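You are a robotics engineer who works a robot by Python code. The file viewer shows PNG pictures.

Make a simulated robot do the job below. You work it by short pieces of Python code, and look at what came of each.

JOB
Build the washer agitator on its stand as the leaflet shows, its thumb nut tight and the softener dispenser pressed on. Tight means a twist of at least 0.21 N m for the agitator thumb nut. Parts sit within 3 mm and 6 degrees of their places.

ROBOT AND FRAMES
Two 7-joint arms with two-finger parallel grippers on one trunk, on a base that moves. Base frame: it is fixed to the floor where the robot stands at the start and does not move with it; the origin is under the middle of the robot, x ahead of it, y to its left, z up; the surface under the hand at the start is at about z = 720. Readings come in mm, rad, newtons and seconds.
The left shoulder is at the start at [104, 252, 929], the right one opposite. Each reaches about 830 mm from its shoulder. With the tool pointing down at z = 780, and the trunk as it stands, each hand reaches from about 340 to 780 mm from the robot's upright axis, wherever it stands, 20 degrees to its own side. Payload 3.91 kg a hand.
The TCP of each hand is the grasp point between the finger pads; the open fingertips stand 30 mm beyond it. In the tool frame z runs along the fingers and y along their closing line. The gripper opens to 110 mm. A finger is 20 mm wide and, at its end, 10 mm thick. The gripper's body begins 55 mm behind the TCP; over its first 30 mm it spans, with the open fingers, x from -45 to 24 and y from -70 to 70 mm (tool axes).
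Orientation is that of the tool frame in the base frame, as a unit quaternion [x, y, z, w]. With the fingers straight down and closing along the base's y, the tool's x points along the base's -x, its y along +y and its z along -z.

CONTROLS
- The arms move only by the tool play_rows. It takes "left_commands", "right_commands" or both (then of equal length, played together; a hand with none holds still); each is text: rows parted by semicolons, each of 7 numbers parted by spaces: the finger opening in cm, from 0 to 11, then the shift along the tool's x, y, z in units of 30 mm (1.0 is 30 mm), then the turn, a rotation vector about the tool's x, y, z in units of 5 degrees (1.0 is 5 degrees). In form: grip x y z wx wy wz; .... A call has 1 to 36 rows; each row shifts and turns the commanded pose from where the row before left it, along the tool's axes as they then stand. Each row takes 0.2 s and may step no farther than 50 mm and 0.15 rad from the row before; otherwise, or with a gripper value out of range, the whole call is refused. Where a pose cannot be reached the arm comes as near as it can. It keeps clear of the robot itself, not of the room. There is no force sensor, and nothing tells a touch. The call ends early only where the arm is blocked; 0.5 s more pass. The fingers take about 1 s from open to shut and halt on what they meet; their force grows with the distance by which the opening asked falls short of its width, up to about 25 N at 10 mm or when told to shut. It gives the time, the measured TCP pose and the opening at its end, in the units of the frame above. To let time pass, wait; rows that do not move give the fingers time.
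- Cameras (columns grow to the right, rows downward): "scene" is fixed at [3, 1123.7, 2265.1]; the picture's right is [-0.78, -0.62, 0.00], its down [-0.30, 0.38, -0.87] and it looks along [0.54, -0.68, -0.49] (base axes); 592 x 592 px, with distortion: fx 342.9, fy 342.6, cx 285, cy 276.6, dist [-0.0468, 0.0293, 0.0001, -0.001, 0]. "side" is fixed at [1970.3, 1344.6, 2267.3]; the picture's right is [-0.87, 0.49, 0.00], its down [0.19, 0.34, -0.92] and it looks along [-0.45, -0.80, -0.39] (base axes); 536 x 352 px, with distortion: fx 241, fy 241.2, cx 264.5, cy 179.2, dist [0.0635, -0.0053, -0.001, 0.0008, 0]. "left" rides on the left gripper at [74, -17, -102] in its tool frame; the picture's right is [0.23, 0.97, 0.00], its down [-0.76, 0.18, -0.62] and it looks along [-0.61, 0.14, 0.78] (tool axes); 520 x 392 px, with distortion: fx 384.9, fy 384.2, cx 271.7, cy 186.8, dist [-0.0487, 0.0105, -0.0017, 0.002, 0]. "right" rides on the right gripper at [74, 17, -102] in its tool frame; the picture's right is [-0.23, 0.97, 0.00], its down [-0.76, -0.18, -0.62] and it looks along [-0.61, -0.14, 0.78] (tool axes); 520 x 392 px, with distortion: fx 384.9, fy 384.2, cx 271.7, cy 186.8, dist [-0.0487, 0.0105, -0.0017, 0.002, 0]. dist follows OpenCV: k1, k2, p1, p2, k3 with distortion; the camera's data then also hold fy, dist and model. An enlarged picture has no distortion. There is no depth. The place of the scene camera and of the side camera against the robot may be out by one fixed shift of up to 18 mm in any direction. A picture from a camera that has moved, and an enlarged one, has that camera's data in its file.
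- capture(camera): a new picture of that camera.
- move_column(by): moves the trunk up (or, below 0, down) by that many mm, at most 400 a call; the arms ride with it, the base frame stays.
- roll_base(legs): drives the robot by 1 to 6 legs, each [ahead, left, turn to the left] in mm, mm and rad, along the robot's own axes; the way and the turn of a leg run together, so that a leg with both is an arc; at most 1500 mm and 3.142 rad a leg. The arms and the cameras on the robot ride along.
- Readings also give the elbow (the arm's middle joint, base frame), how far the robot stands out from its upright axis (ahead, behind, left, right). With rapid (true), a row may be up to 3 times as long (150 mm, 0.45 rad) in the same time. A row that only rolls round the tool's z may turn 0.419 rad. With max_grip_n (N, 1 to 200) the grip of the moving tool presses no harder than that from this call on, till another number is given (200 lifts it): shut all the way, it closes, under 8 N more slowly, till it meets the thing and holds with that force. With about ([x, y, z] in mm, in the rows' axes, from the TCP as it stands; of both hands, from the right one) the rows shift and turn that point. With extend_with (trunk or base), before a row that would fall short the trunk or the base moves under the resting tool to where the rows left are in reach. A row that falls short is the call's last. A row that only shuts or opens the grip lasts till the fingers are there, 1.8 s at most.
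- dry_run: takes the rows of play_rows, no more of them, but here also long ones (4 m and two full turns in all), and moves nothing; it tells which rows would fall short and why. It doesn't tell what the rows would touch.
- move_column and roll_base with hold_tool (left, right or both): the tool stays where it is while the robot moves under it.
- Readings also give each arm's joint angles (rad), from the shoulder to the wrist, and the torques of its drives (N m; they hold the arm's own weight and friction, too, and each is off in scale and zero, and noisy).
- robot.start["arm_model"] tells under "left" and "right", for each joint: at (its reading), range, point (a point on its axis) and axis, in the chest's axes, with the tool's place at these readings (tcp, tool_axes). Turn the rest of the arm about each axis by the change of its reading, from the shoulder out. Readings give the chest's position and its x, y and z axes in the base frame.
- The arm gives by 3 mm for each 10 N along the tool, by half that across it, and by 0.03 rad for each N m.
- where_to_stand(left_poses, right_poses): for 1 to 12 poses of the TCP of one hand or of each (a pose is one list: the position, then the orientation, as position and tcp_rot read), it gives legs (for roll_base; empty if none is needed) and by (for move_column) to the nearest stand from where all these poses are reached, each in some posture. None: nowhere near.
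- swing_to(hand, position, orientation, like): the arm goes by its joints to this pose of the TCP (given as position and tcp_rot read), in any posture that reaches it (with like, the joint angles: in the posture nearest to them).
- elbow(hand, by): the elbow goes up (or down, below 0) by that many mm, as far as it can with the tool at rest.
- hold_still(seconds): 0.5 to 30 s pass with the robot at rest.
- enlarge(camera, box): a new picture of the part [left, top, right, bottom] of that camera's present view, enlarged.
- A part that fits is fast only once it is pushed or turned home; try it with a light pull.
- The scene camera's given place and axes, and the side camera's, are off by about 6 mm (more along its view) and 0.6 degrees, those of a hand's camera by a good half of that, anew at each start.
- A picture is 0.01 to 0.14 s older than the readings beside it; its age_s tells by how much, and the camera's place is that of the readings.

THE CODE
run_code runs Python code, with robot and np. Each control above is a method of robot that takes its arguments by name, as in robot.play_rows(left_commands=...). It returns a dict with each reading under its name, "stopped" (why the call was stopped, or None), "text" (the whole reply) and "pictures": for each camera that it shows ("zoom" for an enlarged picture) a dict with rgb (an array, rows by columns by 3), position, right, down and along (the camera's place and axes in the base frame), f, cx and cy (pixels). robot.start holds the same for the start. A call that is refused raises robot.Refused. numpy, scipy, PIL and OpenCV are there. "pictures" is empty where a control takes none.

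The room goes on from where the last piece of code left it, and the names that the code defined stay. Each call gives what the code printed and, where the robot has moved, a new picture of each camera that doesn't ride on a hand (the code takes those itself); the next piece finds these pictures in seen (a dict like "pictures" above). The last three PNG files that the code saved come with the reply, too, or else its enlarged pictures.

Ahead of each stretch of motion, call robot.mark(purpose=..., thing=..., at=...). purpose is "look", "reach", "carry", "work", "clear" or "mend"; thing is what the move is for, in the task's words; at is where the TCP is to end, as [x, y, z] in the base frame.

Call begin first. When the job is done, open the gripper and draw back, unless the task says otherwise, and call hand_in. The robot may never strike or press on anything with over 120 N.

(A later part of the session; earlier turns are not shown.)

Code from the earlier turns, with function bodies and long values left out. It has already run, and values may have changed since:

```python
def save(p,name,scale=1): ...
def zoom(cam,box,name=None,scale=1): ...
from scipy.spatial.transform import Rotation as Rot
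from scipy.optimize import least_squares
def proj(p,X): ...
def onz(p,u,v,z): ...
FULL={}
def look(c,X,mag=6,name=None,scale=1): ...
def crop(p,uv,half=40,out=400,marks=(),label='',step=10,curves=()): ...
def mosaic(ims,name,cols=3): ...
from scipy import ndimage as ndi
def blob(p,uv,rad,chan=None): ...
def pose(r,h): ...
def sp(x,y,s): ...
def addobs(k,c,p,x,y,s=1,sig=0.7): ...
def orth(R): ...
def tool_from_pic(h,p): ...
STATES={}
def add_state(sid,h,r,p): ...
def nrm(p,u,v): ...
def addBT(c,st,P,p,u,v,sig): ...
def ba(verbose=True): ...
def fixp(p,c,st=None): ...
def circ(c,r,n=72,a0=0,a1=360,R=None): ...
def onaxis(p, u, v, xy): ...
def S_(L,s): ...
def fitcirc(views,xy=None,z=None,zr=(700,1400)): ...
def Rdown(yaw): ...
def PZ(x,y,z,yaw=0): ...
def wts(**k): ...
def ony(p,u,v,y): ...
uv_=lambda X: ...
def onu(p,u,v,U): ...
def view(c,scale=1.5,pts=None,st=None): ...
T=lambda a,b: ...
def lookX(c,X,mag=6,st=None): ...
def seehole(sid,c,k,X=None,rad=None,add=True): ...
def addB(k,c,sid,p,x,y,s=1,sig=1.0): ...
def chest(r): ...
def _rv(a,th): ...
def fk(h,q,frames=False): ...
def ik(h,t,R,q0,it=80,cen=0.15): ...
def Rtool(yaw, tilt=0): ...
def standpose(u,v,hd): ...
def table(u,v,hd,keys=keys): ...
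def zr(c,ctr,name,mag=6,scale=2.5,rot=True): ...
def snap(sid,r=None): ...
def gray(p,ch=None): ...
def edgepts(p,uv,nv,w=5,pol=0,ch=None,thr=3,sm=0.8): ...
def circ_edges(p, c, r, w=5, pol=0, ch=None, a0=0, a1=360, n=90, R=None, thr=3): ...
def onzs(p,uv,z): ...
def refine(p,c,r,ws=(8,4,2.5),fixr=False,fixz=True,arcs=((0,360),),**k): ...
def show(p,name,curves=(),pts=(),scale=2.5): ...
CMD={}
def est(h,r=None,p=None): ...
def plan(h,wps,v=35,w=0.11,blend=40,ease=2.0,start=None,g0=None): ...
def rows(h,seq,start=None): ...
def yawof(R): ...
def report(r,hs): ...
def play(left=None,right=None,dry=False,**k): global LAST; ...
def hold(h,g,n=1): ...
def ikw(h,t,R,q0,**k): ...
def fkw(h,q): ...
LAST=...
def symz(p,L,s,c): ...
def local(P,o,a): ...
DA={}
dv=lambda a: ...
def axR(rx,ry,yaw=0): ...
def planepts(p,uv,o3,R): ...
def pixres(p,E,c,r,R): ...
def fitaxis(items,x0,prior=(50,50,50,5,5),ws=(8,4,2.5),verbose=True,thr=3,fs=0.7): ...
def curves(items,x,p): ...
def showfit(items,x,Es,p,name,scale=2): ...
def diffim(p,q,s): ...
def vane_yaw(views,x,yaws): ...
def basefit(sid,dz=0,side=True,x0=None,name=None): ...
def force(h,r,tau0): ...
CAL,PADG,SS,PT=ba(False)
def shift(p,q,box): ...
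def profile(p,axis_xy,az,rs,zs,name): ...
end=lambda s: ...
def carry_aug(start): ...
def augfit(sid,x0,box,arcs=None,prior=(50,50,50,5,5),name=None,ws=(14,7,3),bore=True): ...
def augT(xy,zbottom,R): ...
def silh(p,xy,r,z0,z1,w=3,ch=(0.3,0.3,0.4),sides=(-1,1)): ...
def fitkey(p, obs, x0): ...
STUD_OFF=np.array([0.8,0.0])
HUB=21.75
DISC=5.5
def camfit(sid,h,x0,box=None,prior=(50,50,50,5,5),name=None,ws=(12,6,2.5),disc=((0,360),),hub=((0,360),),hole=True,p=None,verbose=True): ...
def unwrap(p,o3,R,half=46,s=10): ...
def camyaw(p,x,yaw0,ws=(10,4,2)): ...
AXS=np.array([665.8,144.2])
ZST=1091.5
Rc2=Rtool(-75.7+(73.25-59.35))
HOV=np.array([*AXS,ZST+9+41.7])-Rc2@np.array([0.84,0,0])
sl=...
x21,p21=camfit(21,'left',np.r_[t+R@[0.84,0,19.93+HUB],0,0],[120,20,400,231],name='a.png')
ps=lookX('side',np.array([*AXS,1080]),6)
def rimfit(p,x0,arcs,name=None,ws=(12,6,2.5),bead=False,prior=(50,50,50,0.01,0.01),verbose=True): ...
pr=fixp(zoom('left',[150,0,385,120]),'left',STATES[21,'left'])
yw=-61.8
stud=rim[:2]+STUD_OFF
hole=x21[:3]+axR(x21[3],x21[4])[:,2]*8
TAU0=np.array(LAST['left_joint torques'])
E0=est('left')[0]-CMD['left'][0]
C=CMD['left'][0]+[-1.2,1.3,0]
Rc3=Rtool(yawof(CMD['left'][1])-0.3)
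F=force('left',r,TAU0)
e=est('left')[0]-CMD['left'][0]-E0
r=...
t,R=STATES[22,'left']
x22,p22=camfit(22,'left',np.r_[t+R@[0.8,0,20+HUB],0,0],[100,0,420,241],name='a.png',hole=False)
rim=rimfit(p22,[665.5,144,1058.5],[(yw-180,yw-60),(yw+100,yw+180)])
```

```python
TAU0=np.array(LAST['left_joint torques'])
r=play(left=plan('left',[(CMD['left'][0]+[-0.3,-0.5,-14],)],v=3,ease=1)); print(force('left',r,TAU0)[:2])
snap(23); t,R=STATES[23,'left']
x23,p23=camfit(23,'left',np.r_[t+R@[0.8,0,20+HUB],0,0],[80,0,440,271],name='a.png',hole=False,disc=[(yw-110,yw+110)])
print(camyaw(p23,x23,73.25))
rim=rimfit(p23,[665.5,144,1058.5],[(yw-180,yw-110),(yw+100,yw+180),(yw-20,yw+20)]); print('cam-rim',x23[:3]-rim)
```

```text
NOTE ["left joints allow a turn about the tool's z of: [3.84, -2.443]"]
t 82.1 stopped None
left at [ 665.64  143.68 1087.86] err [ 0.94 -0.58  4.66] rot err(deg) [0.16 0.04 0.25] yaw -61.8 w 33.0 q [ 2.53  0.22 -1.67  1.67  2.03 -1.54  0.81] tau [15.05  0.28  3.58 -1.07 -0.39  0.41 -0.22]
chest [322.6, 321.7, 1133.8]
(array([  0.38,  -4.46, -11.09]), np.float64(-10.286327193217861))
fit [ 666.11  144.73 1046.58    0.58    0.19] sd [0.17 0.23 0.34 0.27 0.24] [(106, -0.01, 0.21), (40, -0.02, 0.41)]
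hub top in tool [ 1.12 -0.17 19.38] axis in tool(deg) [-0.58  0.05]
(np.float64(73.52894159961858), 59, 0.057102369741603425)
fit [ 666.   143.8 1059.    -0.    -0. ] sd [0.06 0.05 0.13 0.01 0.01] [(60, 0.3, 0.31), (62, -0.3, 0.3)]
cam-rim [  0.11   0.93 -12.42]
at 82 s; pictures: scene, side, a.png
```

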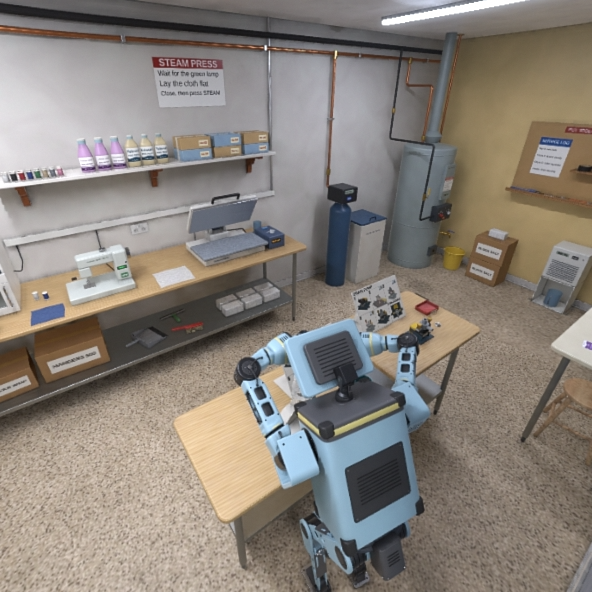

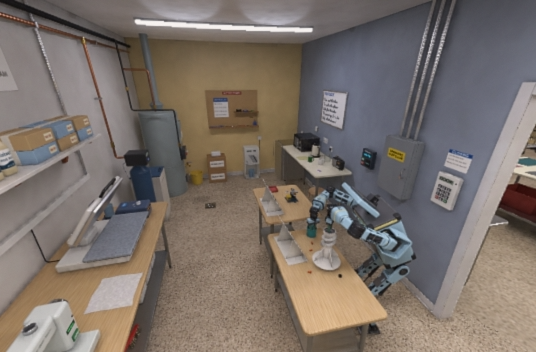

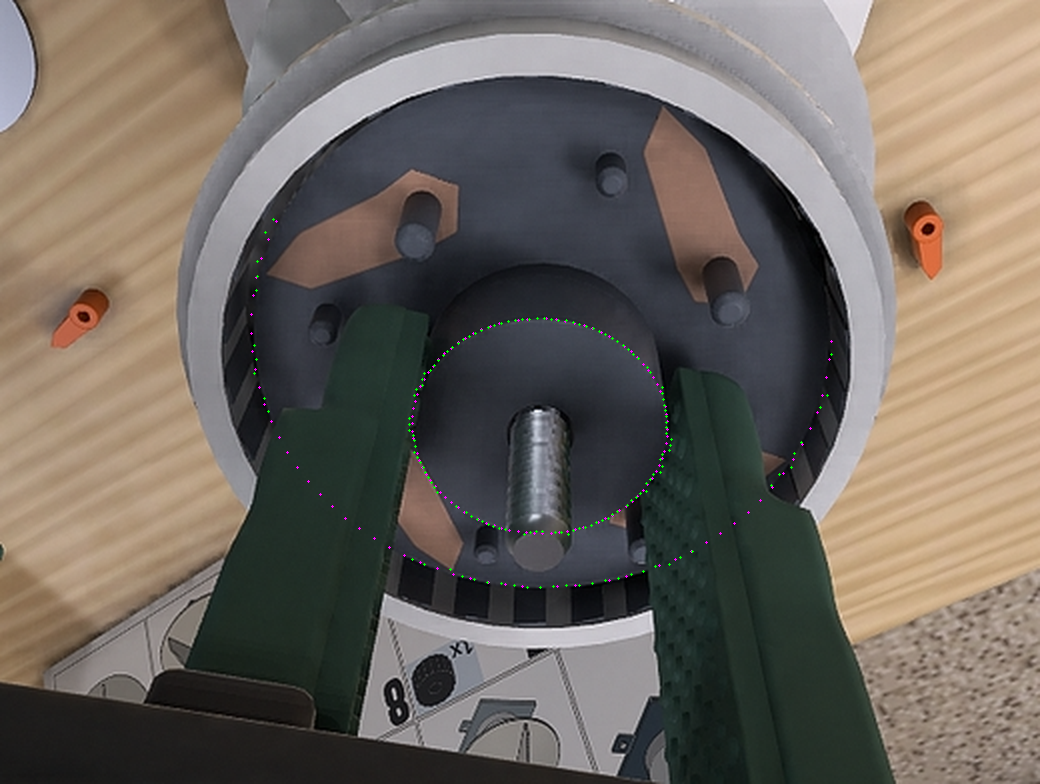

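```python
C=CMD['left'][0].copy()
robot.mark(purpose='clear',thing='cam (dog carrier)',at=[float(C[0]),float(C[1]),1135.0])
s1=[(C+[0,0,4],CMD['left'][1],2.5),(C+[0,0,4],CMD['left'][1],4.2),(C+[0,0,4],CMD['left'][1],4.2)]
s2=plan('left',[(C+[0,0,55],None,4.2)],v=20,start=end(s1),g0=4.2,ease=1.5)
r=play(left=s1+s2)
snap(24)
x24,p24=camfit(24,'left',np.r_[666,144.3,1045.8,0,0],[130,0,400,203],name='a.png',hole=False,disc=[(yw-110,yw+110)],prior=(50,50,50,0.01,0.01))
print(camyaw(p24,x24,73.25))
rim=rimfit(p24,[665.5,144,1058.5],[(yw-180,yw+180)]); print('cam-rim',x24[:3]-rim)
DOGZ=734.7; DEPTH=6.3
def dogT(hole,ang,ztop): return np.r_[np.array(hole[:2])+20*dv(ang)[:2]+0.57*dv(ang+90)[:2],ztop+30-DEPTH]
G1=dogT(PT['dog1'],DA['dog1'],DOGZ)
s3=plan('left',[([830,165,1125],Rtool(-45),3),([885,165,1000],Rtool(DA['dog1']),2.2),(G1+[0,0,22],)],v=38,blend=60)
s4=plan('left',[(G1,),([885,165,1000],),([830,150,1140],Rtool(20)),([704,154,1140],Rtool(63.5)),([704,154,1090],)],start=end(s3))
r=play(left=s3+s4,dry=True)
```

```text
NOTE ["left joints allow a turn about the tool's z of: [3.84, -2.443]"]
t 84.4 stopped None
left at [ 666.07  142.43 1139.5 ] err [ 1.38 -1.83  1.3 ] rot err(deg) [ 0.1  -0.06  0.35] yaw -61.8 w 41.8 q [ 2.61  0.21 -1.62  1.58  2.11 -1.63  0.77] tau [20.15  1.54  5.79 -2.07  0.    0.1  -0.14]
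chest [322.9, 320.9, 1132.7]
fit [ 665.68  143.35 1045.68    0.      0.  ] sd [0.06 0.08 0.19 0.01 0.01] [(114, -0.15, 0.2), (66, 0.26, 0.31)]
hub top in tool [ 1.17 -0.32 71.53] axis in tool(deg) [ 0.06 -0.  ]
(np.float64(73.04706315728254), 64, 0.08181186345955843)
fit [ 665.15  143.48 1059.15   -0.      0.  ] sd [0.05 0.06 0.12 0.01 0.01] [(79, 0.35, 0.36), (91, -0.29, 0.29)]
cam-rim [  0.53  -0.13 -13.46]
42 rows: every row is in reach
at 84 s; pictures: scene, side, a.png
```

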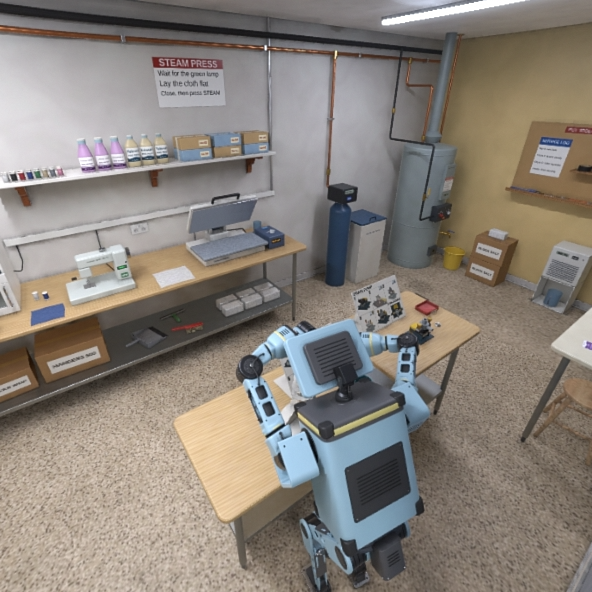

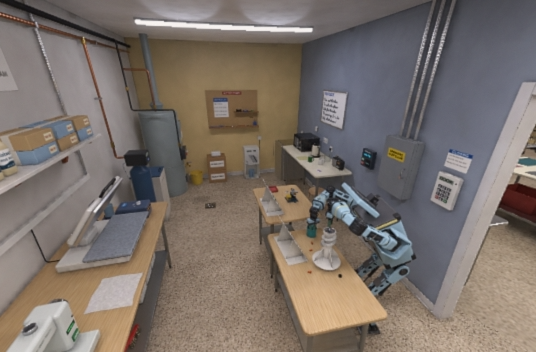

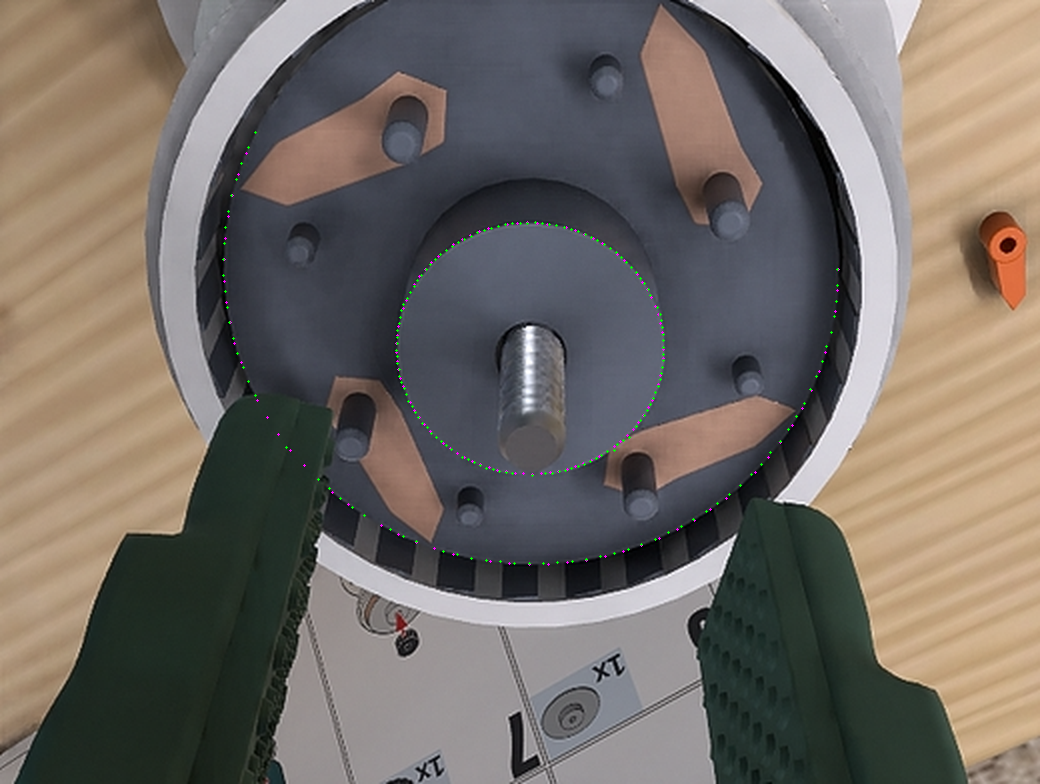

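```python
robot.mark(purpose='reach',thing='agitator dog',at=[float(a) for a in G1])
r=play(left=s3)
snap(25)
pd1=lookX('left',PT['dog1']+10*dv(DA['dog1']),3.6,STATES[25,'left']); save(pd1,'a.png',2.5)
view('left',1.5,PT).save('b.png')
```

```text
NOTE ["left joints allow a turn about the tool's z of: [3.665, -2.269]"]
t 87.9 stopped None
left at [880.69 159.7  779.98] err [ 1.97 -1.33 -0.42] rot err(deg) [ 0.14  0.08 -0.04] yaw -33.0 w 22.1 q [ 1.97  0.2  -1.97  0.99  1.74 -1.18  0.68] tau [26.46 -0.39  5.37  0.21 -0.14  0.16 -0.12]
chest [322.9, 320.9, 1132.7]
at 88 s; pictures: scene, side, a.png, b.png
```

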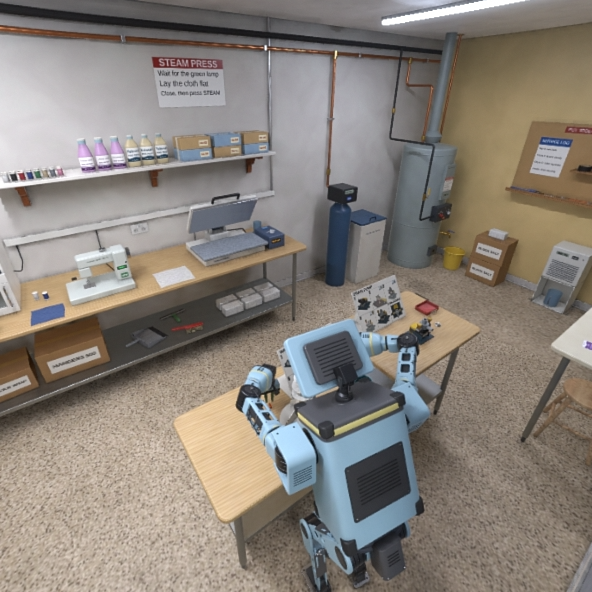

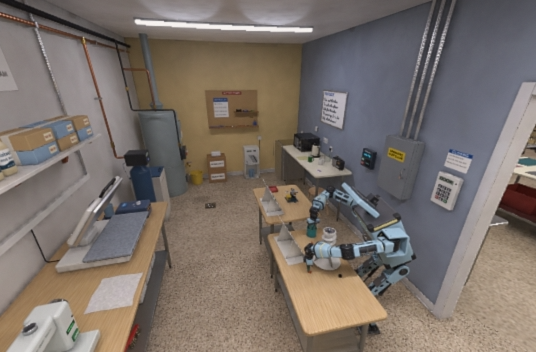

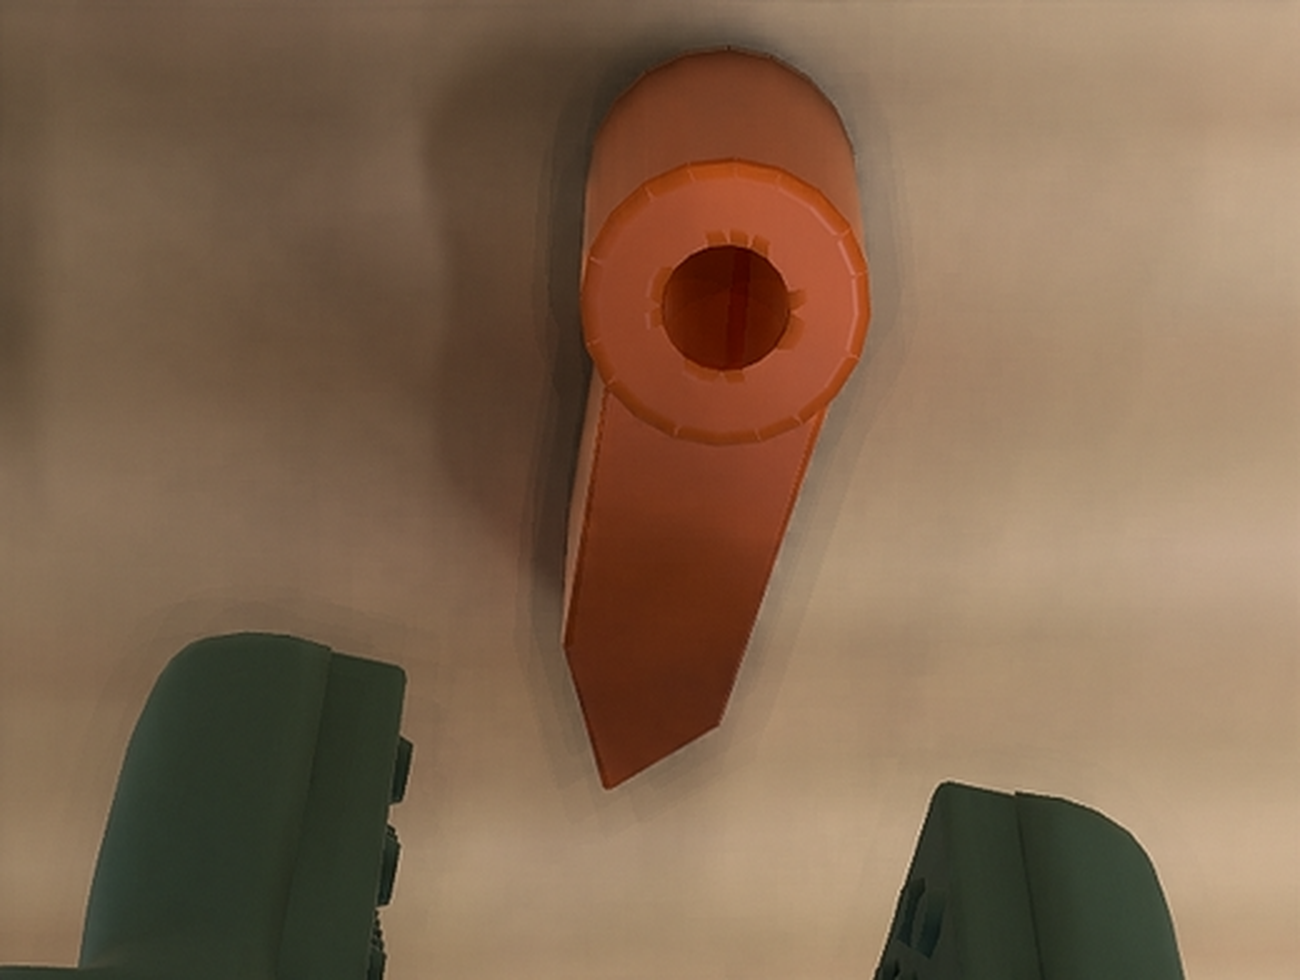

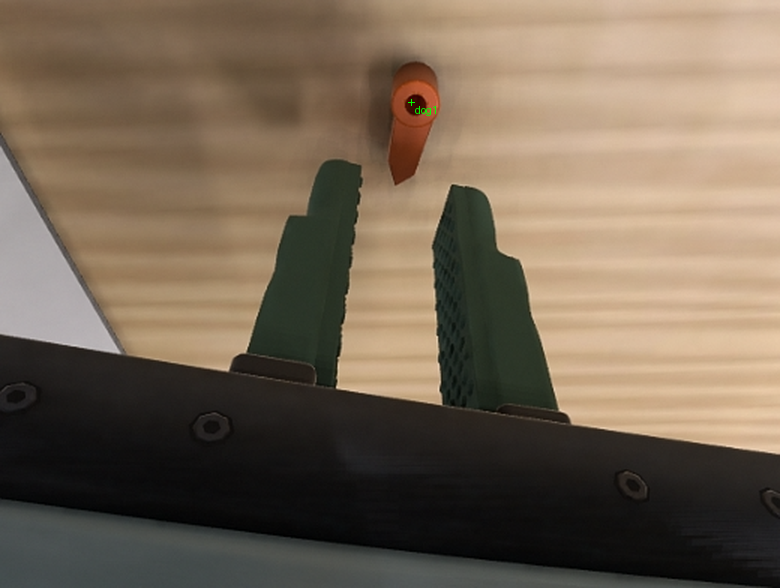

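```python
c_,r_,E,e=refine(pd1,onz(pd1,*sp(727,307,2.5),DOGZ),2.8,ws=(4,2),ch=0,pol=1); print('hole',c_,r_,e)
cb,rb,E,e=refine(pd1,c_-[0,0,0.4],6.3,ws=(3,2),ch=[1,0,-1],thr=2); print('boss',cb,rb,e)
Pp=np.array([onz(pd1,*sp(*a,2.5),DOGZ-0.4) for a in [(609,792),(565,648),(721,725),(598,400),(825,412)]]); d=Pp[0]-c_; ang=np.degrees(np.arctan2(d[1],d[0])); print(ang,local(Pp,c_,ang))
print('bottom',refine(pd1,c_-[0,0,14.7],6.3,ws=(4,2),ch=[1,0,-1],arcs=[(90,200)],fixr=True)[:2])
def mcirc(z,r,a0=0,a1=360,n=None,pol=0,ch=None,c=(0,0),thr=2):
    n=n or max(8,int((a1-a0)/5)); a=np.radians(np.linspace(a0,a1,n,endpoint=(a1-a0)<360))
    P=np.c_[c[0]+r*np.cos(a),c[1]+r*np.sin(a),0*a+z]; T=np.c_[-np.sin(a),np.cos(a),0*a]; N=np.c_[np.cos(a),np.sin(a),0*a]
    return dict(P=P,T=T,N=N,pol=pol,ch=ch,thr=thr)
def mseg(A,B,z,n=10,pol=0,ch=None,thr=2,m=0.1):
    A=np.array(A,float);B=np.array(B,float); s=np.linspace(m,1-m,n)[:,None]; t=(B-A)/np.linalg.norm(B-A)
    return dict(P=np.c_[A+(B-A)*s,np.full(n,z)],T=np.tile(np.r_[t,0],(n,1)),N=np.tile([t[1],-t[0],0],(n,1)),pol=pol,ch=ch,thr=thr)
def fitmodel(views,x0,prior,ws=(10,5,2.5),fs=0.6,verbose=True):
    """views: [(pic,[features])]; x=[x,y,z,rx,ry,yaw]"""
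    x=np.array(x0,float); x0=x.copy()
    for w in ws:
        R=axR(*x[3:]); M=[]
        for p,fe in views:
            for f_ in fe:
                W=x[:3]+f_['P']@R.T; uv=proj(p,W); tg=proj(p,W+0.05*f_['T']@R.T)-uv; uo=proj(p,W+0.05*f_['N']@R.T)-uv
                nv=np.c_[tg[:,1],-tg[:,0]]; nv/=np.linalg.norm(nv,axis=1)[:,None]; nv*=np.sign((nv*uo).sum(1))[:,None]
                E,idx=edgepts(p,uv,nv,w,f_['pol'],f_['ch'],f_['thr'])
                M.append((p,f_['P'][idx],E,nv[idx]))
        def f(x,sep=False):
            R=axR(*x[3:]); o=[((E-proj(p,x[:3]+P@R.T))*nv).sum(1) if len(E) else np.zeros(0) for p,P,E,nv in M]
            return o if sep else np.concatenate(o)
        c=max(fs,w/4)
        def g(x):
            r=f(x); return np.r_[np.sign(r)*c*np.sqrt(np.log1p((r/c)**2)),(x-x0)/np.array(prior)*1.0]
        s=least_squares(g,x); x=s.x
    if verbose: print('fit',x,'sd',np.sqrt(np.diag(np.linalg.inv(s.jac.T@s.jac))),[(len(o),round(float(np.median(o)),2)) for o in f(x,True) if len(o)])
    return x,M
def showmodel(p,fe,x,M,name=None,scale=2):
    R=axR(*x[3:]); return show(p,name,[x[:3]+f_['P']@R.T for f_ in fe],[m[2] for m in M if m[0] is p and len(m[2])],scale)
```

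```text
hole [862.84 172.05 734.7 ] 2.862952500059921 0.012426298268638059
boss [862.83 172.05 734.3 ] 6.459609787130805 0.03181088115442954
-32.280303880769985 [[25.07 -0.  ]
 [17.97 -3.63]
 [20.31  4.52]
 [ 5.57 -4.62]
 [ 3.87  5.56]]
bottom (array([862.41, 172.14, 720.  ]), 6.3)
at 88 s; pictures: none, as the robot has not moved
```

```python
RB=[1,0,-1]
def dogmodel(held=False):
    fe=[mcirc(15,2.86,pol=1,ch=0),mcirc(14.6,6.46,65,300,ch=RB),mcirc(0.4,6.46,120,240,pol=-1,ch=RB),
        mseg((6,-4.58),(10 if held else 17.97,-4.26 if held else -3.63),14.6,ch=RB),mseg((10 if held else 20.31,5.17 if held else 4.52),(4.5,5.52),14.6,ch=RB)]
    if not held: fe+=[mseg((17.97,-3.63),(25.07,0),14.6,pol=-1,ch=RB),mseg((25.07,0),(20.31,4.52),14.6,pol=-1,ch=RB)]
    return fe
def dogfit(sid,h,x0,held=False,prior=(20,20,3,0.02,0.02,10),name=None,ws=(16,8,4,2.5),mag=4,auto=True):
    st=STATES[sid,h]; R0=axR(*x0[3:]); p=lookX(h,np.array(x0[:3])+R0@[7,0,12],mag,st); x0=np.array(x0,float)
    if auto:
        X=x0[:3]+R0@[0,0,15]; uv=proj(p,X)[0]; rp=2.86*p['f']/((X-p['position'])@p['along'])
        g=ndi.gaussian_filter(gray(p,0),rp/2)-ndi.gaussian_filter(gray(p,0),rp*1.3); yy,xx=np.mgrid[0:g.shape[0],0:g.shape[1]]
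        v,u=divmod(np.argmin(np.where(np.hypot(xx-uv[0],yy-uv[1])<1.7*rp,g,1e9)),g.shape[1]); x0[:2]+=(onz(p,u,v,X[2])-X)[:2]
    fe=dogmodel(held); x,M=fitmodel([(p,fe)],x0,prior,ws)
    if name: showmodel(p,fe,x,M,name)
    t,R=st; Ra=axR(*x[3:]); print('hole top in tool',R.T@(x[:3]+Ra[:,2]*15-t),'yaw rel',round((x[5]-yawof(R)+180)%360-180,2),'tilt in tool',np.degrees(R.T@Ra[:,2])[:2])
    return x,showmodel(p,fe,x,M,None,1.5)
def dog_descend(h,sid,x):
    t,R=STATES[sid,h]; G=dogT(x[:2],x[5],x[2]+15); d=G-t; dy=(x[5]-yawof(R)+180)%360-180
    Rn=Rot.from_euler('z',dy,degrees=True).as_matrix()@CMD[h][1]; G=CMD[h][0]+d; print('move',d,'dyaw',dy)
    return play(**{h:plan(h,[(G+[0,0,12],Rn),(G,)],v=7,blend=4,ease=1.5)})
x25,im=dogfit(25,'left',[*PT['dog1'][:2],719.7,0,0,DA['dog1']],name='a.png')
r=dog_descend('left',25,x25)
snap(26); x26,im=dogfit(26,'left',x25,name='b.png')
```

```text
fit [862.83 172.06 719.75   0.     0.   -32.65] sd [0.08 0.03 0.21 0.02 0.02 0.1 ] [(70, 0.02), (45, 0.02), (11, 1.18), (6, -1.07), (10, 0.36), (10, 0.05), (10, -0.29)]
hole top in tool [22.45 -0.8  44.77] yaw rel 0.19 tilt in tool [ 0.08 -0.04]
move [ -2.22   1.2  -21.04] dyaw 0.187309169097432
NOTE ["left joints allow a turn about the tool's z of: [3.665, -2.269]"]
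t 89.3 stopped None
left at [877.51 161.04 761.03] err [ 1.02 -1.19  1.67] rot err(deg) [ 0.17  0.19 -0.01] yaw -32.8 w 22.1 q [ 1.94  0.19 -1.97  0.98  1.72 -1.16  0.68] tau [25.33 -0.7   4.46 -0.36 -0.17  0.2  -0.14]
chest [322.8, 321.0, 1132.7]
fit [861.66 171.22 720.64   0.     0.   -32.65] sd [0.09 0.03 0.19 0.02 0.02 0.09] [(61, -0.11), (45, 0.34), (7, 0.53), (2, 0.68), (10, 0.13), (10, -0.23), (10, -0.55)]
hole top in tool [19.75 -1.32 25.44] yaw rel 0.17 tilt in tool [ 0.03 -0.09]
at 89 s; pictures: scene, side, a.png, b.png
```

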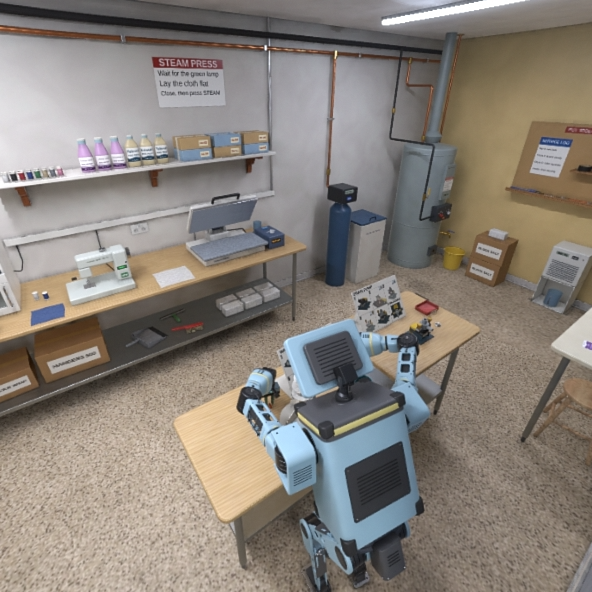

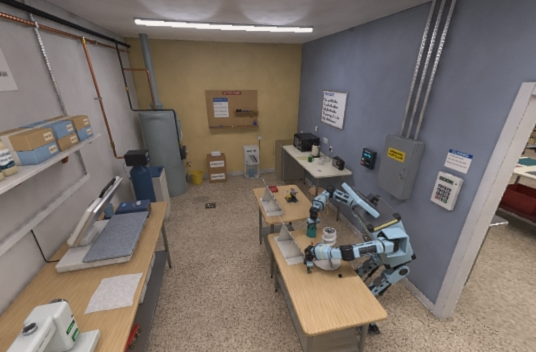

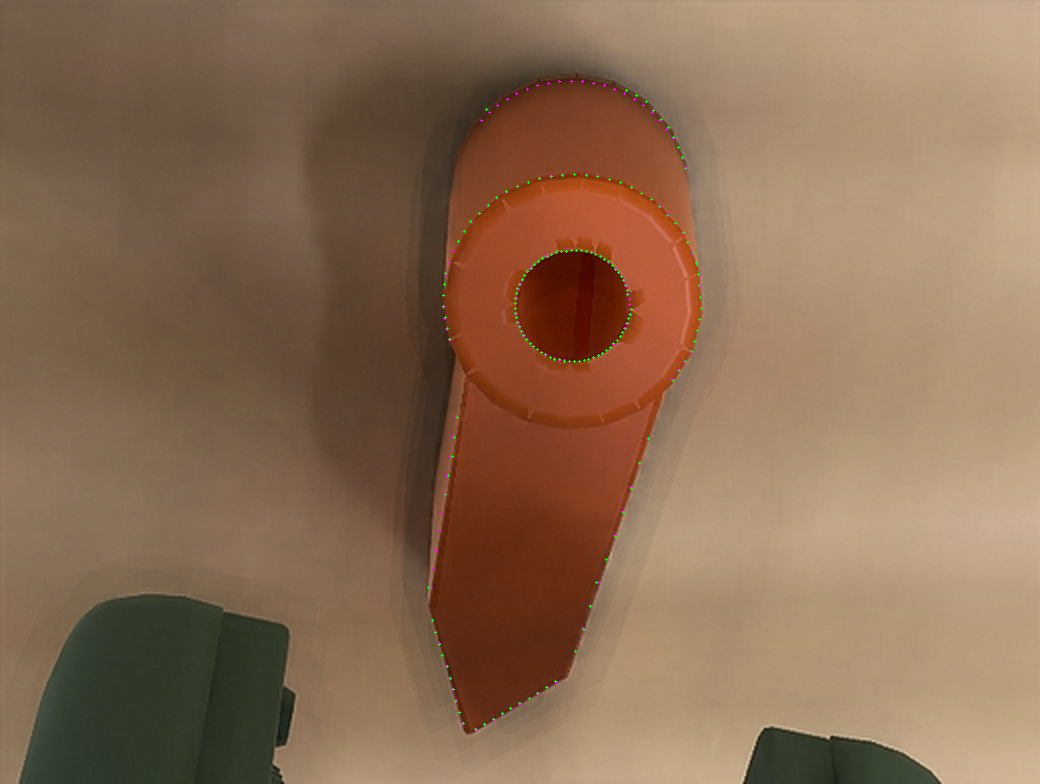

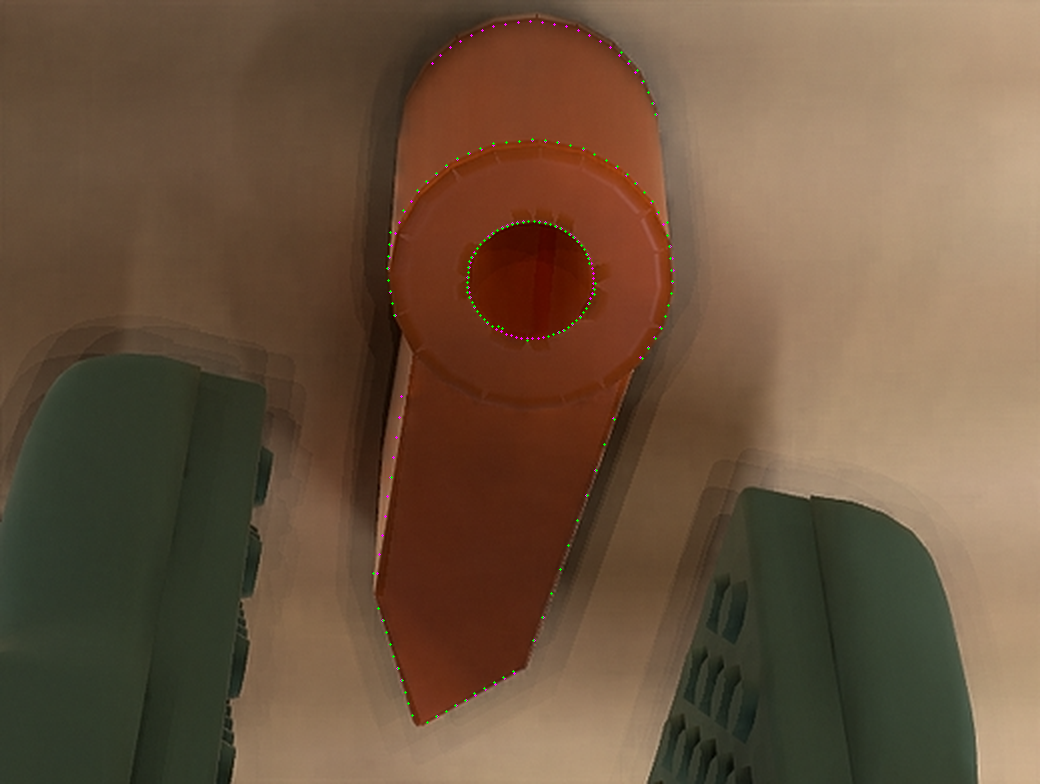

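```python
def dog_close(h,sid,x):
    t,R=STATES[sid,h]; d=dogT(x[:2],x[5],x[2]+15)-t; print('trim',d)
    if np.linalg.norm(d)<0.6: d=d*0
    G=CMD[h][0]+d; R=CMD[h][1]
    return play(**{h:[(G,R,1.8),(G,R,1.5),(G,R,0.0),(G,R,0.0),(G,R,0.0)]})
r=dog_close('left',26,x26)
snap(27); x27,im=dogfit(27,'left',x26,held=True,prior=(20,20,3,2,2,10),name='a.png')
```

```text
trim [-0.2  -0.74 -1.72]
NOTE ["left joints allow a turn about the tool's z of: [3.665, -2.269]"]
t 90.6 stopped None
left at [876.78 160.69 758.87] err [ 0.48 -0.8   1.23] rot err(deg) [ 0.06  0.22 -0.12] yaw -32.9 w 7.8 q [ 1.93  0.18 -1.97  0.97  1.71 -1.15  0.68] tau [26.32  0.    4.77  0.03 -0.02  0.09 -0.14]
chest [322.8, 320.9, 1132.7]
fit [861.05 171.03 721.46   0.11   1.2  -32.73] sd [0.11 0.05 0.28 0.2  0.18 0.24] [(56, -0.15), (40, 0.0), (24, -0.03), (8, 0.56), (10, 0.3)]
hole top in tool [19.97 -0.8  21.95] yaw rel 0.09 tilt in tool [-0.9  0.6]
at 91 s; pictures: scene, side, a.png
```

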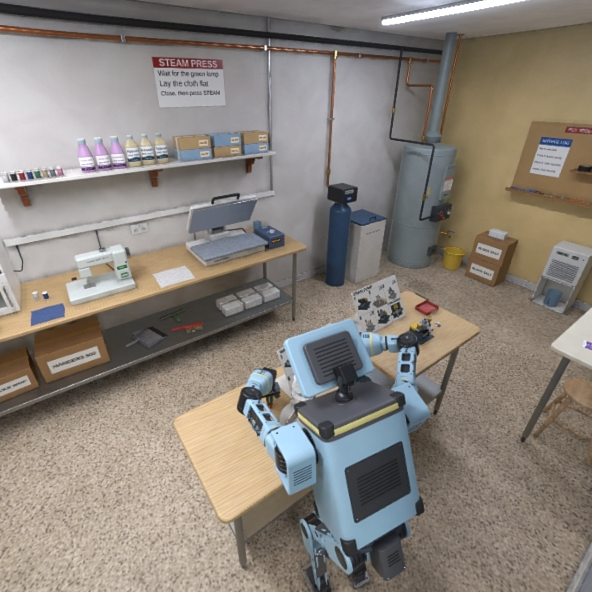

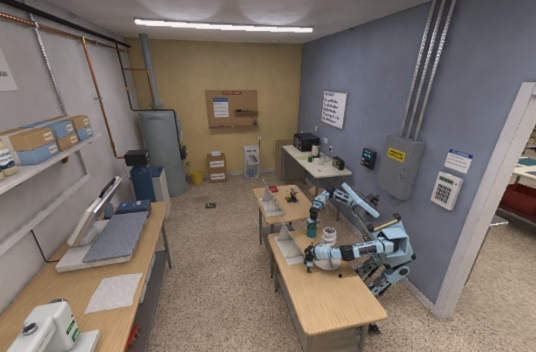

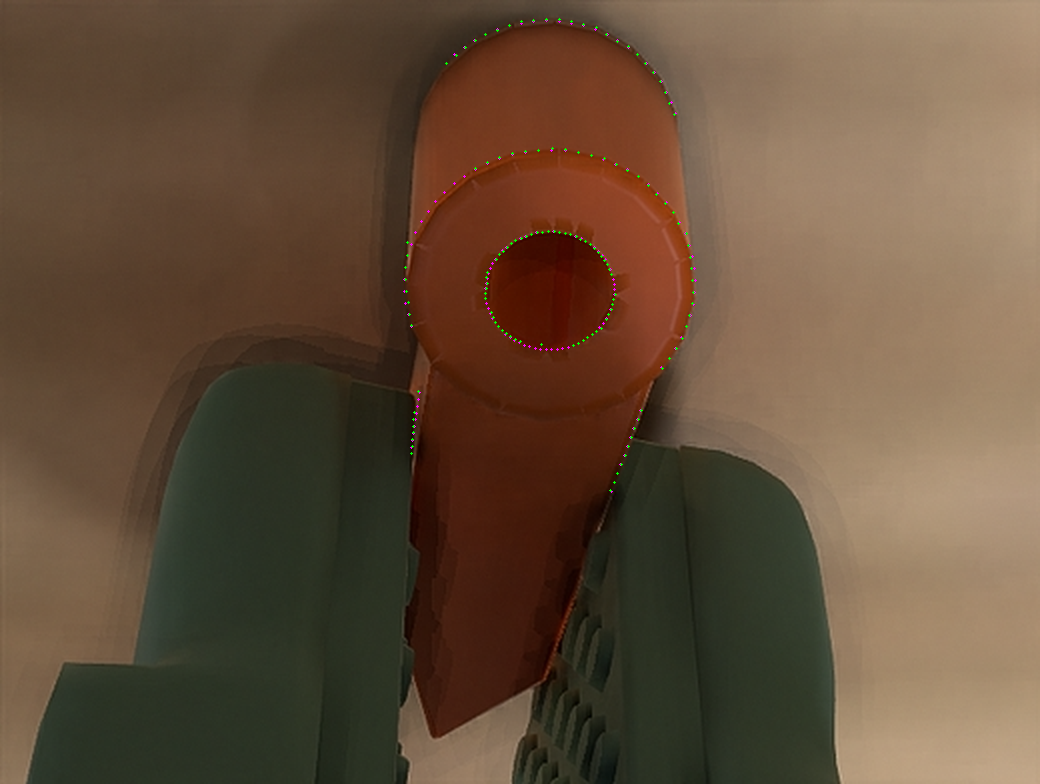

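```python
def dogmodel(held=False):
    fe=[mcirc(15,2.86,pol=1,ch=0),mcirc(14.6,6.46,65,300,ch=RB),mcirc(0.0,6.46,120,240,ch=RB),mseg((10 if held else 20.31,5.17 if held else 4.52),(4.5,5.52),14.6,ch=RB)]
    fe+=[mseg((20,-2.59),(25.07,0),14.6,ch=[1,0.3,-0.7]),mseg((25.07,0),(21.5,3.39),14.6,ch=[1,0.3,-0.7])]
    return fe
x27,im=dogfit(27,'left',x27,held=True,prior=(20,20,3,1,1,10),ws=(6,3,2.5),auto=False)
def inhand(h,sid,x):
    t,R=STATES[sid,h]; return R.T@(x[:3]-t),R.T@axR(*x[3:])
def topose(h,sid,ih):
    t,R=STATES[sid,h]; Ra=R@ih[1]; yw=np.degrees(np.arctan2(Ra[1,0],Ra[0,0])); n=Ra[:,2]
    return np.r_[t+R@ih[0],np.degrees(-n[1]),np.degrees(n[0]),yw]
IH=inhand('left',27,x27); print(IH[0])
CAMP=np.array([665.8,143.8,1045.7,0,0,73.05]); PINZ=17.1
def pinxy(cp,az):
    k=round((az-cp[5])/90); a=cp[5]+90*k
    return cp[:3]+axR(cp[3],cp[4],a)@[28.92,0,PINZ],a+80.0
def dog_hover(ih,az,yaw_nom,dz=9):
    P,ang=pinxy(CAMP,az); rel=np.degrees(np.arctan2(*((Rtool(0)@ih[1])[[1,0],0]))); yw=ang-rel; yw+=360*round((yaw_nom-yw)/360)
    R=Rtool(yw); return P+[0,0,dz]-R@ih[0],R
H,RH=dog_hover(IH,-17,63); print(H,yawof(RH))
robot.mark(purpose='carry',thing='agitator dog',at=[float(H[0]),float(H[1]),float(H[2]-20)])
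C=CMD['left'][0].copy()
sl=plan('left',[(C+[0,0,40],),([880,165,980],Rtool(-15)),([830,155,1128],Rtool(25)),([H[0],H[1],1128],RH),(H,)],v=[15,38,38,30,8],blend=45,ease=2.5)
r=play(left=sl)
snap(28); view('left',2).save('a.png')
x28,im=dogfit(28,'left',topose('left',28,IH),held=True,prior=(20,20,3,1,1,10),ws=(6,3,2.5),auto=False,name='b.png')
```

```text
fit [861.33 170.93 721.09  -0.02   0.73 -32.6 ] sd [0.09 0.05 0.17 0.17 0.15 0.1 ] [(60, -0.15), (41, 0.13), (24, -0.08), (10, 0.26), (7, 0.1), (10, 0.01)]
hole top in tool [19.8  -0.77 22.32] yaw rel 0.22 tilt in tool [-0.44  0.45]
[19.92 -0.89 37.32]
[ 701.77  153.49 1109.12] 62.829618205210544
NOTE ["left joints allow a turn about the tool's z of: [5.934, -0.349]"]
t 95.9 stopped None
left at [ 702.44  152.76 1110.47] err [ 0.67 -0.73  1.35] rot err(deg) [ 0.12 -0.2  -0.06] yaw 62.8 w 7.8 q [ 2.73  0.23 -1.89  1.59  2.22 -1.45  2.77] tau [19.6   2.24  5.43 -2.51 -0.13  0.27 -0.16]
chest [323.2, 320.6, 1132.6]
fit [ 694.6   135.78 1072.24   -0.13   -0.2    62.67] sd [0.04 0.09 0.17 0.15 0.17 0.1 ] [(63, -0.23), (38, 0.19), (24, 0.03), (10, 0.22), (6, 0.12), (10, -0.03)]
hole top in tool [19.82 -0.76 22.34] yaw rel 0.16 tilt in tool [-0.26  0.34]
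at 96 s; pictures: scene, side, a.png, b.png
```

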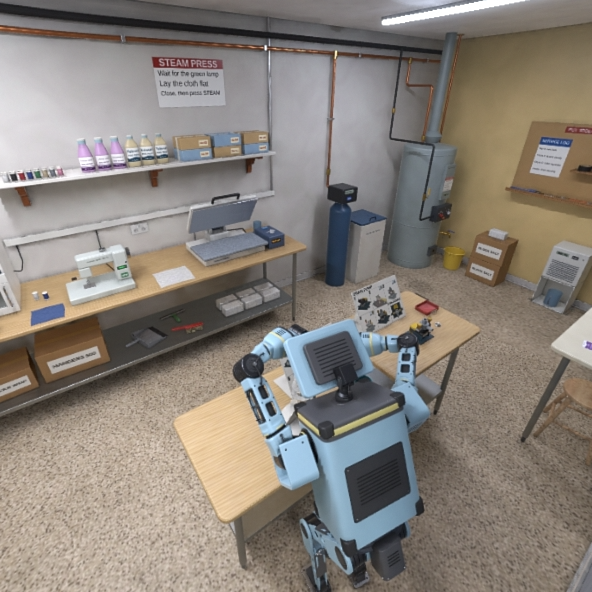

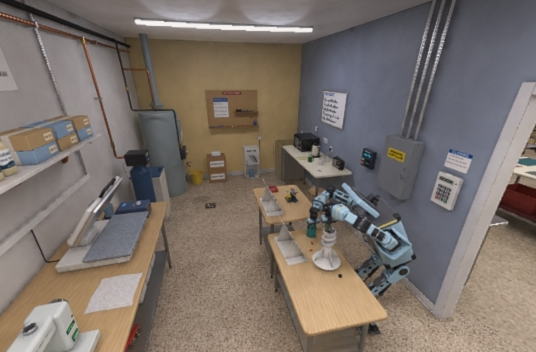

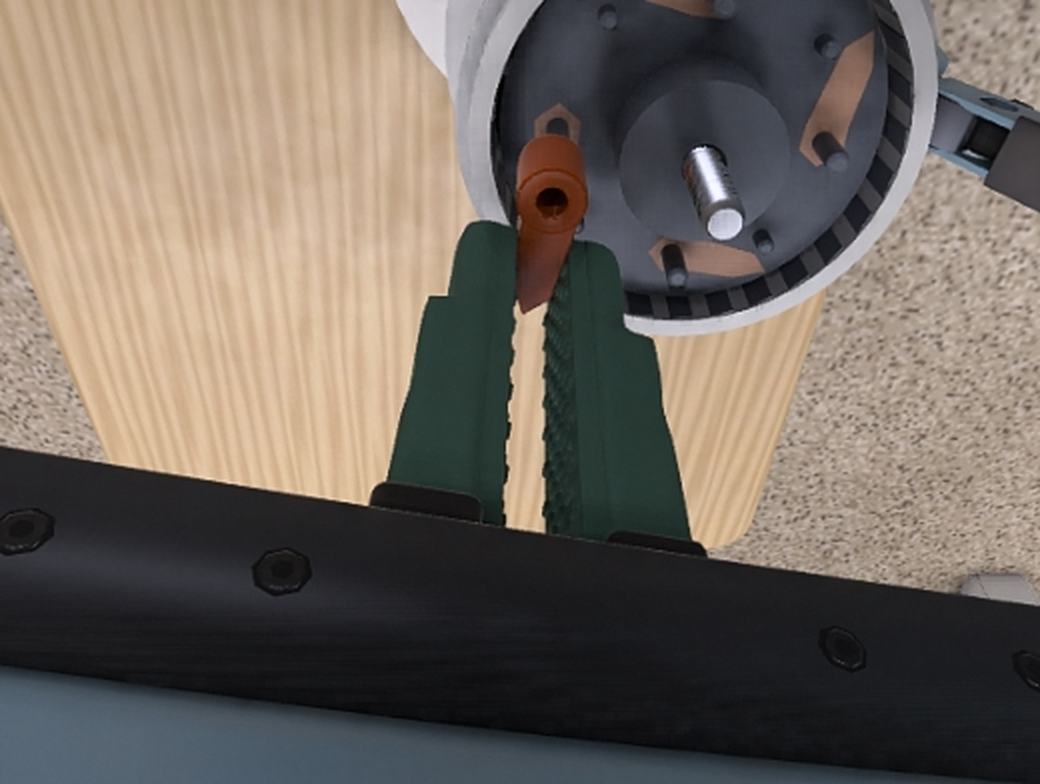

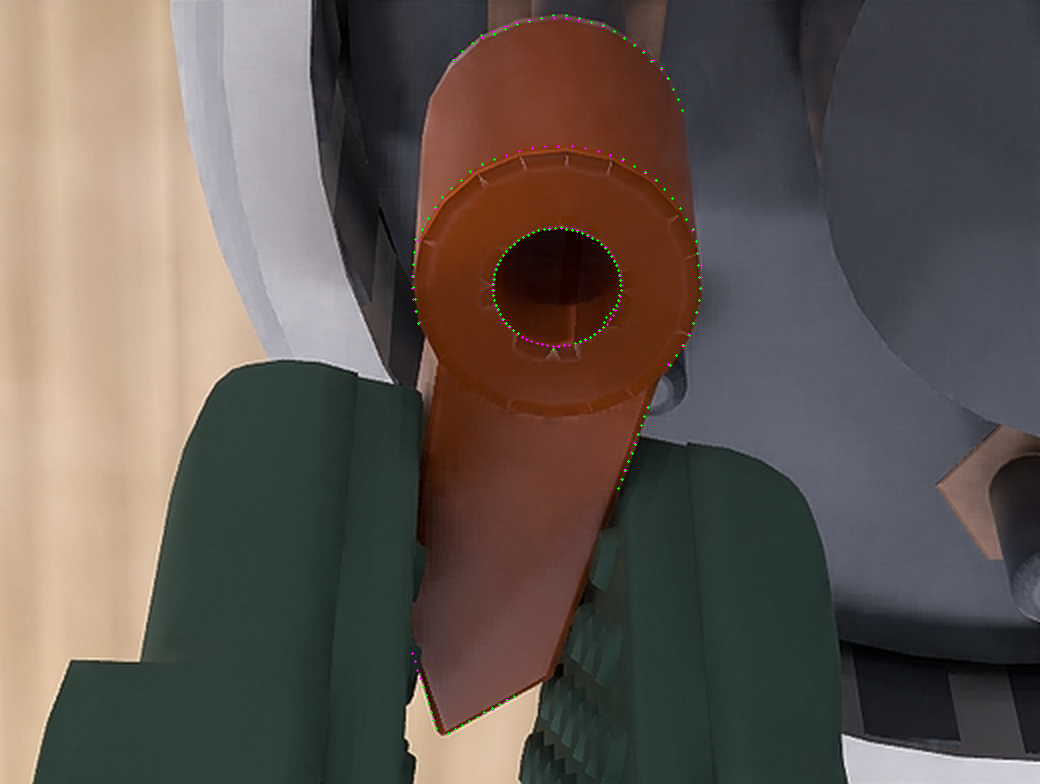

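```python
MP=np.array([(33.1,23.7),(28.1,19.9),(24.4,3.5),(24.1,-2.2),(29.2,-5.7),(34.1,-1.8),(33.8,3.0),(35.1,16.1)])
def rot2(P,a): a=np.radians(a); return np.array(P)@np.array([[np.cos(a),np.sin(a)],[-np.sin(a),np.cos(a)]])
def cammodel(cp,full=(),rear=(),hub=((0,360),)):
    fe=[mcirc(HUB,16.94,a,b,thr=1.0) for a,b in hub]
    for az in list(full)+list(rear):
        k=round((az-cp[5])/90); Q=rot2(MP,90*k)
        for i in (range(8) if az in full else (3,4)):
            fe.append(mseg(Q[i],Q[(i+1)%8],DISC,n=8,pol=-1,ch=RB,thr=3,m=0.15))
    return fe
def camlook(sid,h,full,rear,box=None,name=None,cp=None,ws=(14,7,3.5,2)):
    cp=CAMP if cp is None else cp; st=STATES[sid,h]; pf=fixp(FULL[h],h,st)
    uv=proj(pf,circ(cp[:3]+[0,0,13],50)); l,t=np.maximum(uv.min(0),0); r_,b=np.minimum(uv.max(0),[520,392]); w=max(r_-l,(b-t)*520/392)
    p=fixp(zoom(h,[l,t,min(l+w,520),t+w*392/520]),h,st)
    rim=rimfit(p,[cp[0]-0.5,cp[1],1059.1],[(0,360)],ws=(14,7,3))
    x0=cp.copy(); x0[:3]=rim+[0.53,-0.13,-13.46]
    fe=cammodel(cp,full,rear); x,M=fitmodel([(p,fe)],x0,(2,2,0.6,0.05,0.05,2),ws[1:])
    print('cam-rim',x[:3]-rim)
    if name: showmodel(p,fe,x,M,name)
    return x,rim,p
cp28,rim,p=camlook(28,'left',[73,163,253],[-17],name='a.png')
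P,ang=pinxy(cp28,-17); print('pin',P,'dog foot',x28[:3],'corr',P-x28[:3],'dyaw',(ang-x28[5]+180)%360-180,'rim gap of tips',(STATES[28,'left'][0][2]-30)-rim[2])
```

```text
fit [ 665.19  145.14 1058.7    -0.     -0.  ] sd [0.04 0.08 0.1  0.01 0.01] [(66, 0.55, 0.59), (74, -0.32, 0.32)]
fit [ 665.64  145.26 1045.11   -0.02   -0.02   73.01] sd [0.03 0.07 0.15 0.05 0.05 0.06] [(58, 0.14), (8, 0.02), (7, 0.17), (8, 0.22), (8, 0.01), (2, -0.38), (8, -0.16), (8, 0.13), (8, 0.23), (8, 0.18), (8, 0.41), (8, -0.07), (2, -0.21), (8, -0.32), (8, -0.17), (8, 0.29), (5, -0.05), (7, 0.16), (8, 0.35), (8, 0.23)]
cam-rim [  0.44   0.12 -13.59]
pin [ 693.29  136.81 1062.23] dog foot [ 694.6   135.78 1072.24] corr [ -1.31   1.03 -10.02] dyaw 0.3361704359529085 rim gap of tips 20.967261679044896
at 96 s; pictures: a.png
```

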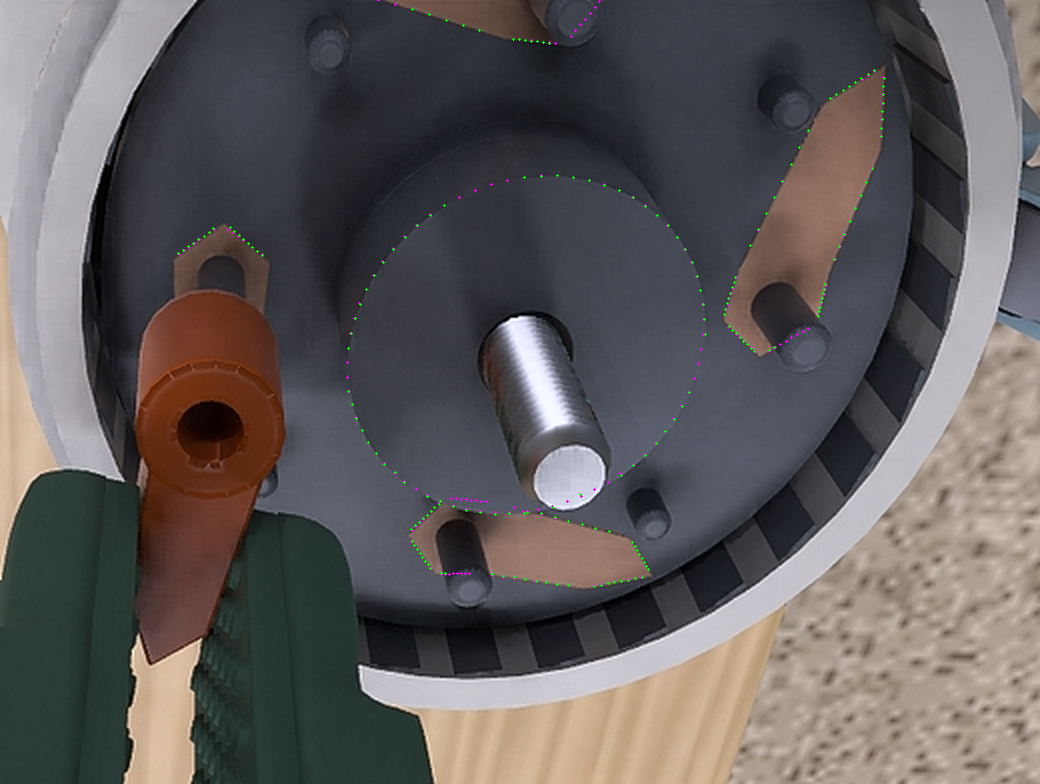

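```python
def dog_measure(h,sid,ih,az,full,name=None):
    snap(sid); x,im=dogfit(sid,h,topose(h,sid,ih),held=True,prior=(20,20,1,0.7,0.7,10),ws=(6,3,2.5),auto=False)
    cp,rim,p=camlook(sid,h,full,[az],name=name)
    P,ang=pinxy(cp,az); corr=P-x[:3]; dy=(ang-x[5]+180)%360-180; gap=STATES[sid,h][0][2]-30-rim[2]
    print('>> corr',corr,'dyaw %.2f'%dy,'tips over rim %.1f'%gap,'foot over disc %.1f'%(x[2]-cp[2]-DISC))
    return corr,dy,gap,x[2]-cp[2]-DISC,x
def nudge(h,d,dy=0,about=None,v=3,first=0.35):
    t,R=CMD[h]; Rz=Rot.from_euler('z',dy,degrees=True).as_matrix(); d=np.array(d,float)
    if about is not None: a=R@about; d=d+a-Rz@a
    return play(**{h:plan(h,[(t+[d[0],d[1],d[2]*first],Rz@R),(t+d,)],v=v,blend=1,ease=1)})
r=nudge('left',[-1.31,1.03,-7],0.3,IH[0])
corr,dy,gap,foot,x=dog_measure('left',29,IH,-17,[73,163,253],'a.png')
```

```text
NOTE ["left joints allow a turn about the tool's z of: [5.934, -0.349]"]
t 96.8 stopped None
left at [ 700.39  153.28 1103.16] err [ 0.02 -1.29  1.04] rot err(deg) [ 0.22 -0.14  0.06] yaw 63.2 w 7.8 q [ 2.72  0.23 -1.9   1.61  2.21 -1.43  2.79] tau [20.1   1.74  5.14 -2.24 -0.18  0.19 -0.11]
chest [323.3, 320.6, 1132.6]
fit [ 693.16  136.3  1064.85   -0.03   -0.09   63.32] sd [0.04 0.08 0.16 0.14 0.17 0.09] [(61, -0.2), (41, 0.19), (24, -0.07), (10, 0.25), (7, 0.12), (10, -0.03)]
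hole top in tool [19.73 -0.74 22.53] yaw rel 0.13 tilt in tool [-0.1  0.1]
fit [ 665.46  145.18 1058.82    0.     -0.  ] sd [0.04 0.07 0.09 0.01 0.01] [(66, 0.38, 0.41), (72, -0.35, 0.37)]
fit [ 665.92  145.35 1045.27   -0.04   -0.02   73.23] sd [0.04 0.07 0.14 0.05 0.05 0.06] [(64, 0.31), (8, 0.0), (6, 0.16), (8, 0.45), (8, -0.05), (1, -0.43), (8, -0.27), (8, -0.04), (8, 0.26), (8, 0.26), (8, 0.48), (8, -0.18), (2, -0.22), (8, -0.33), (8, -0.2), (8, 0.35), (8, -0.17), (7, 0.15), (1, 0.68), (1, 0.06), (8, 0.3), (8, 0.24)]
cam-rim [  0.46   0.17 -13.55]
>> corr [ 0.44  0.71 -2.46] dyaw -0.10 tips over rim 13.6 foot over disc 14.1
at 97 s; pictures: scene, side, a.png
```

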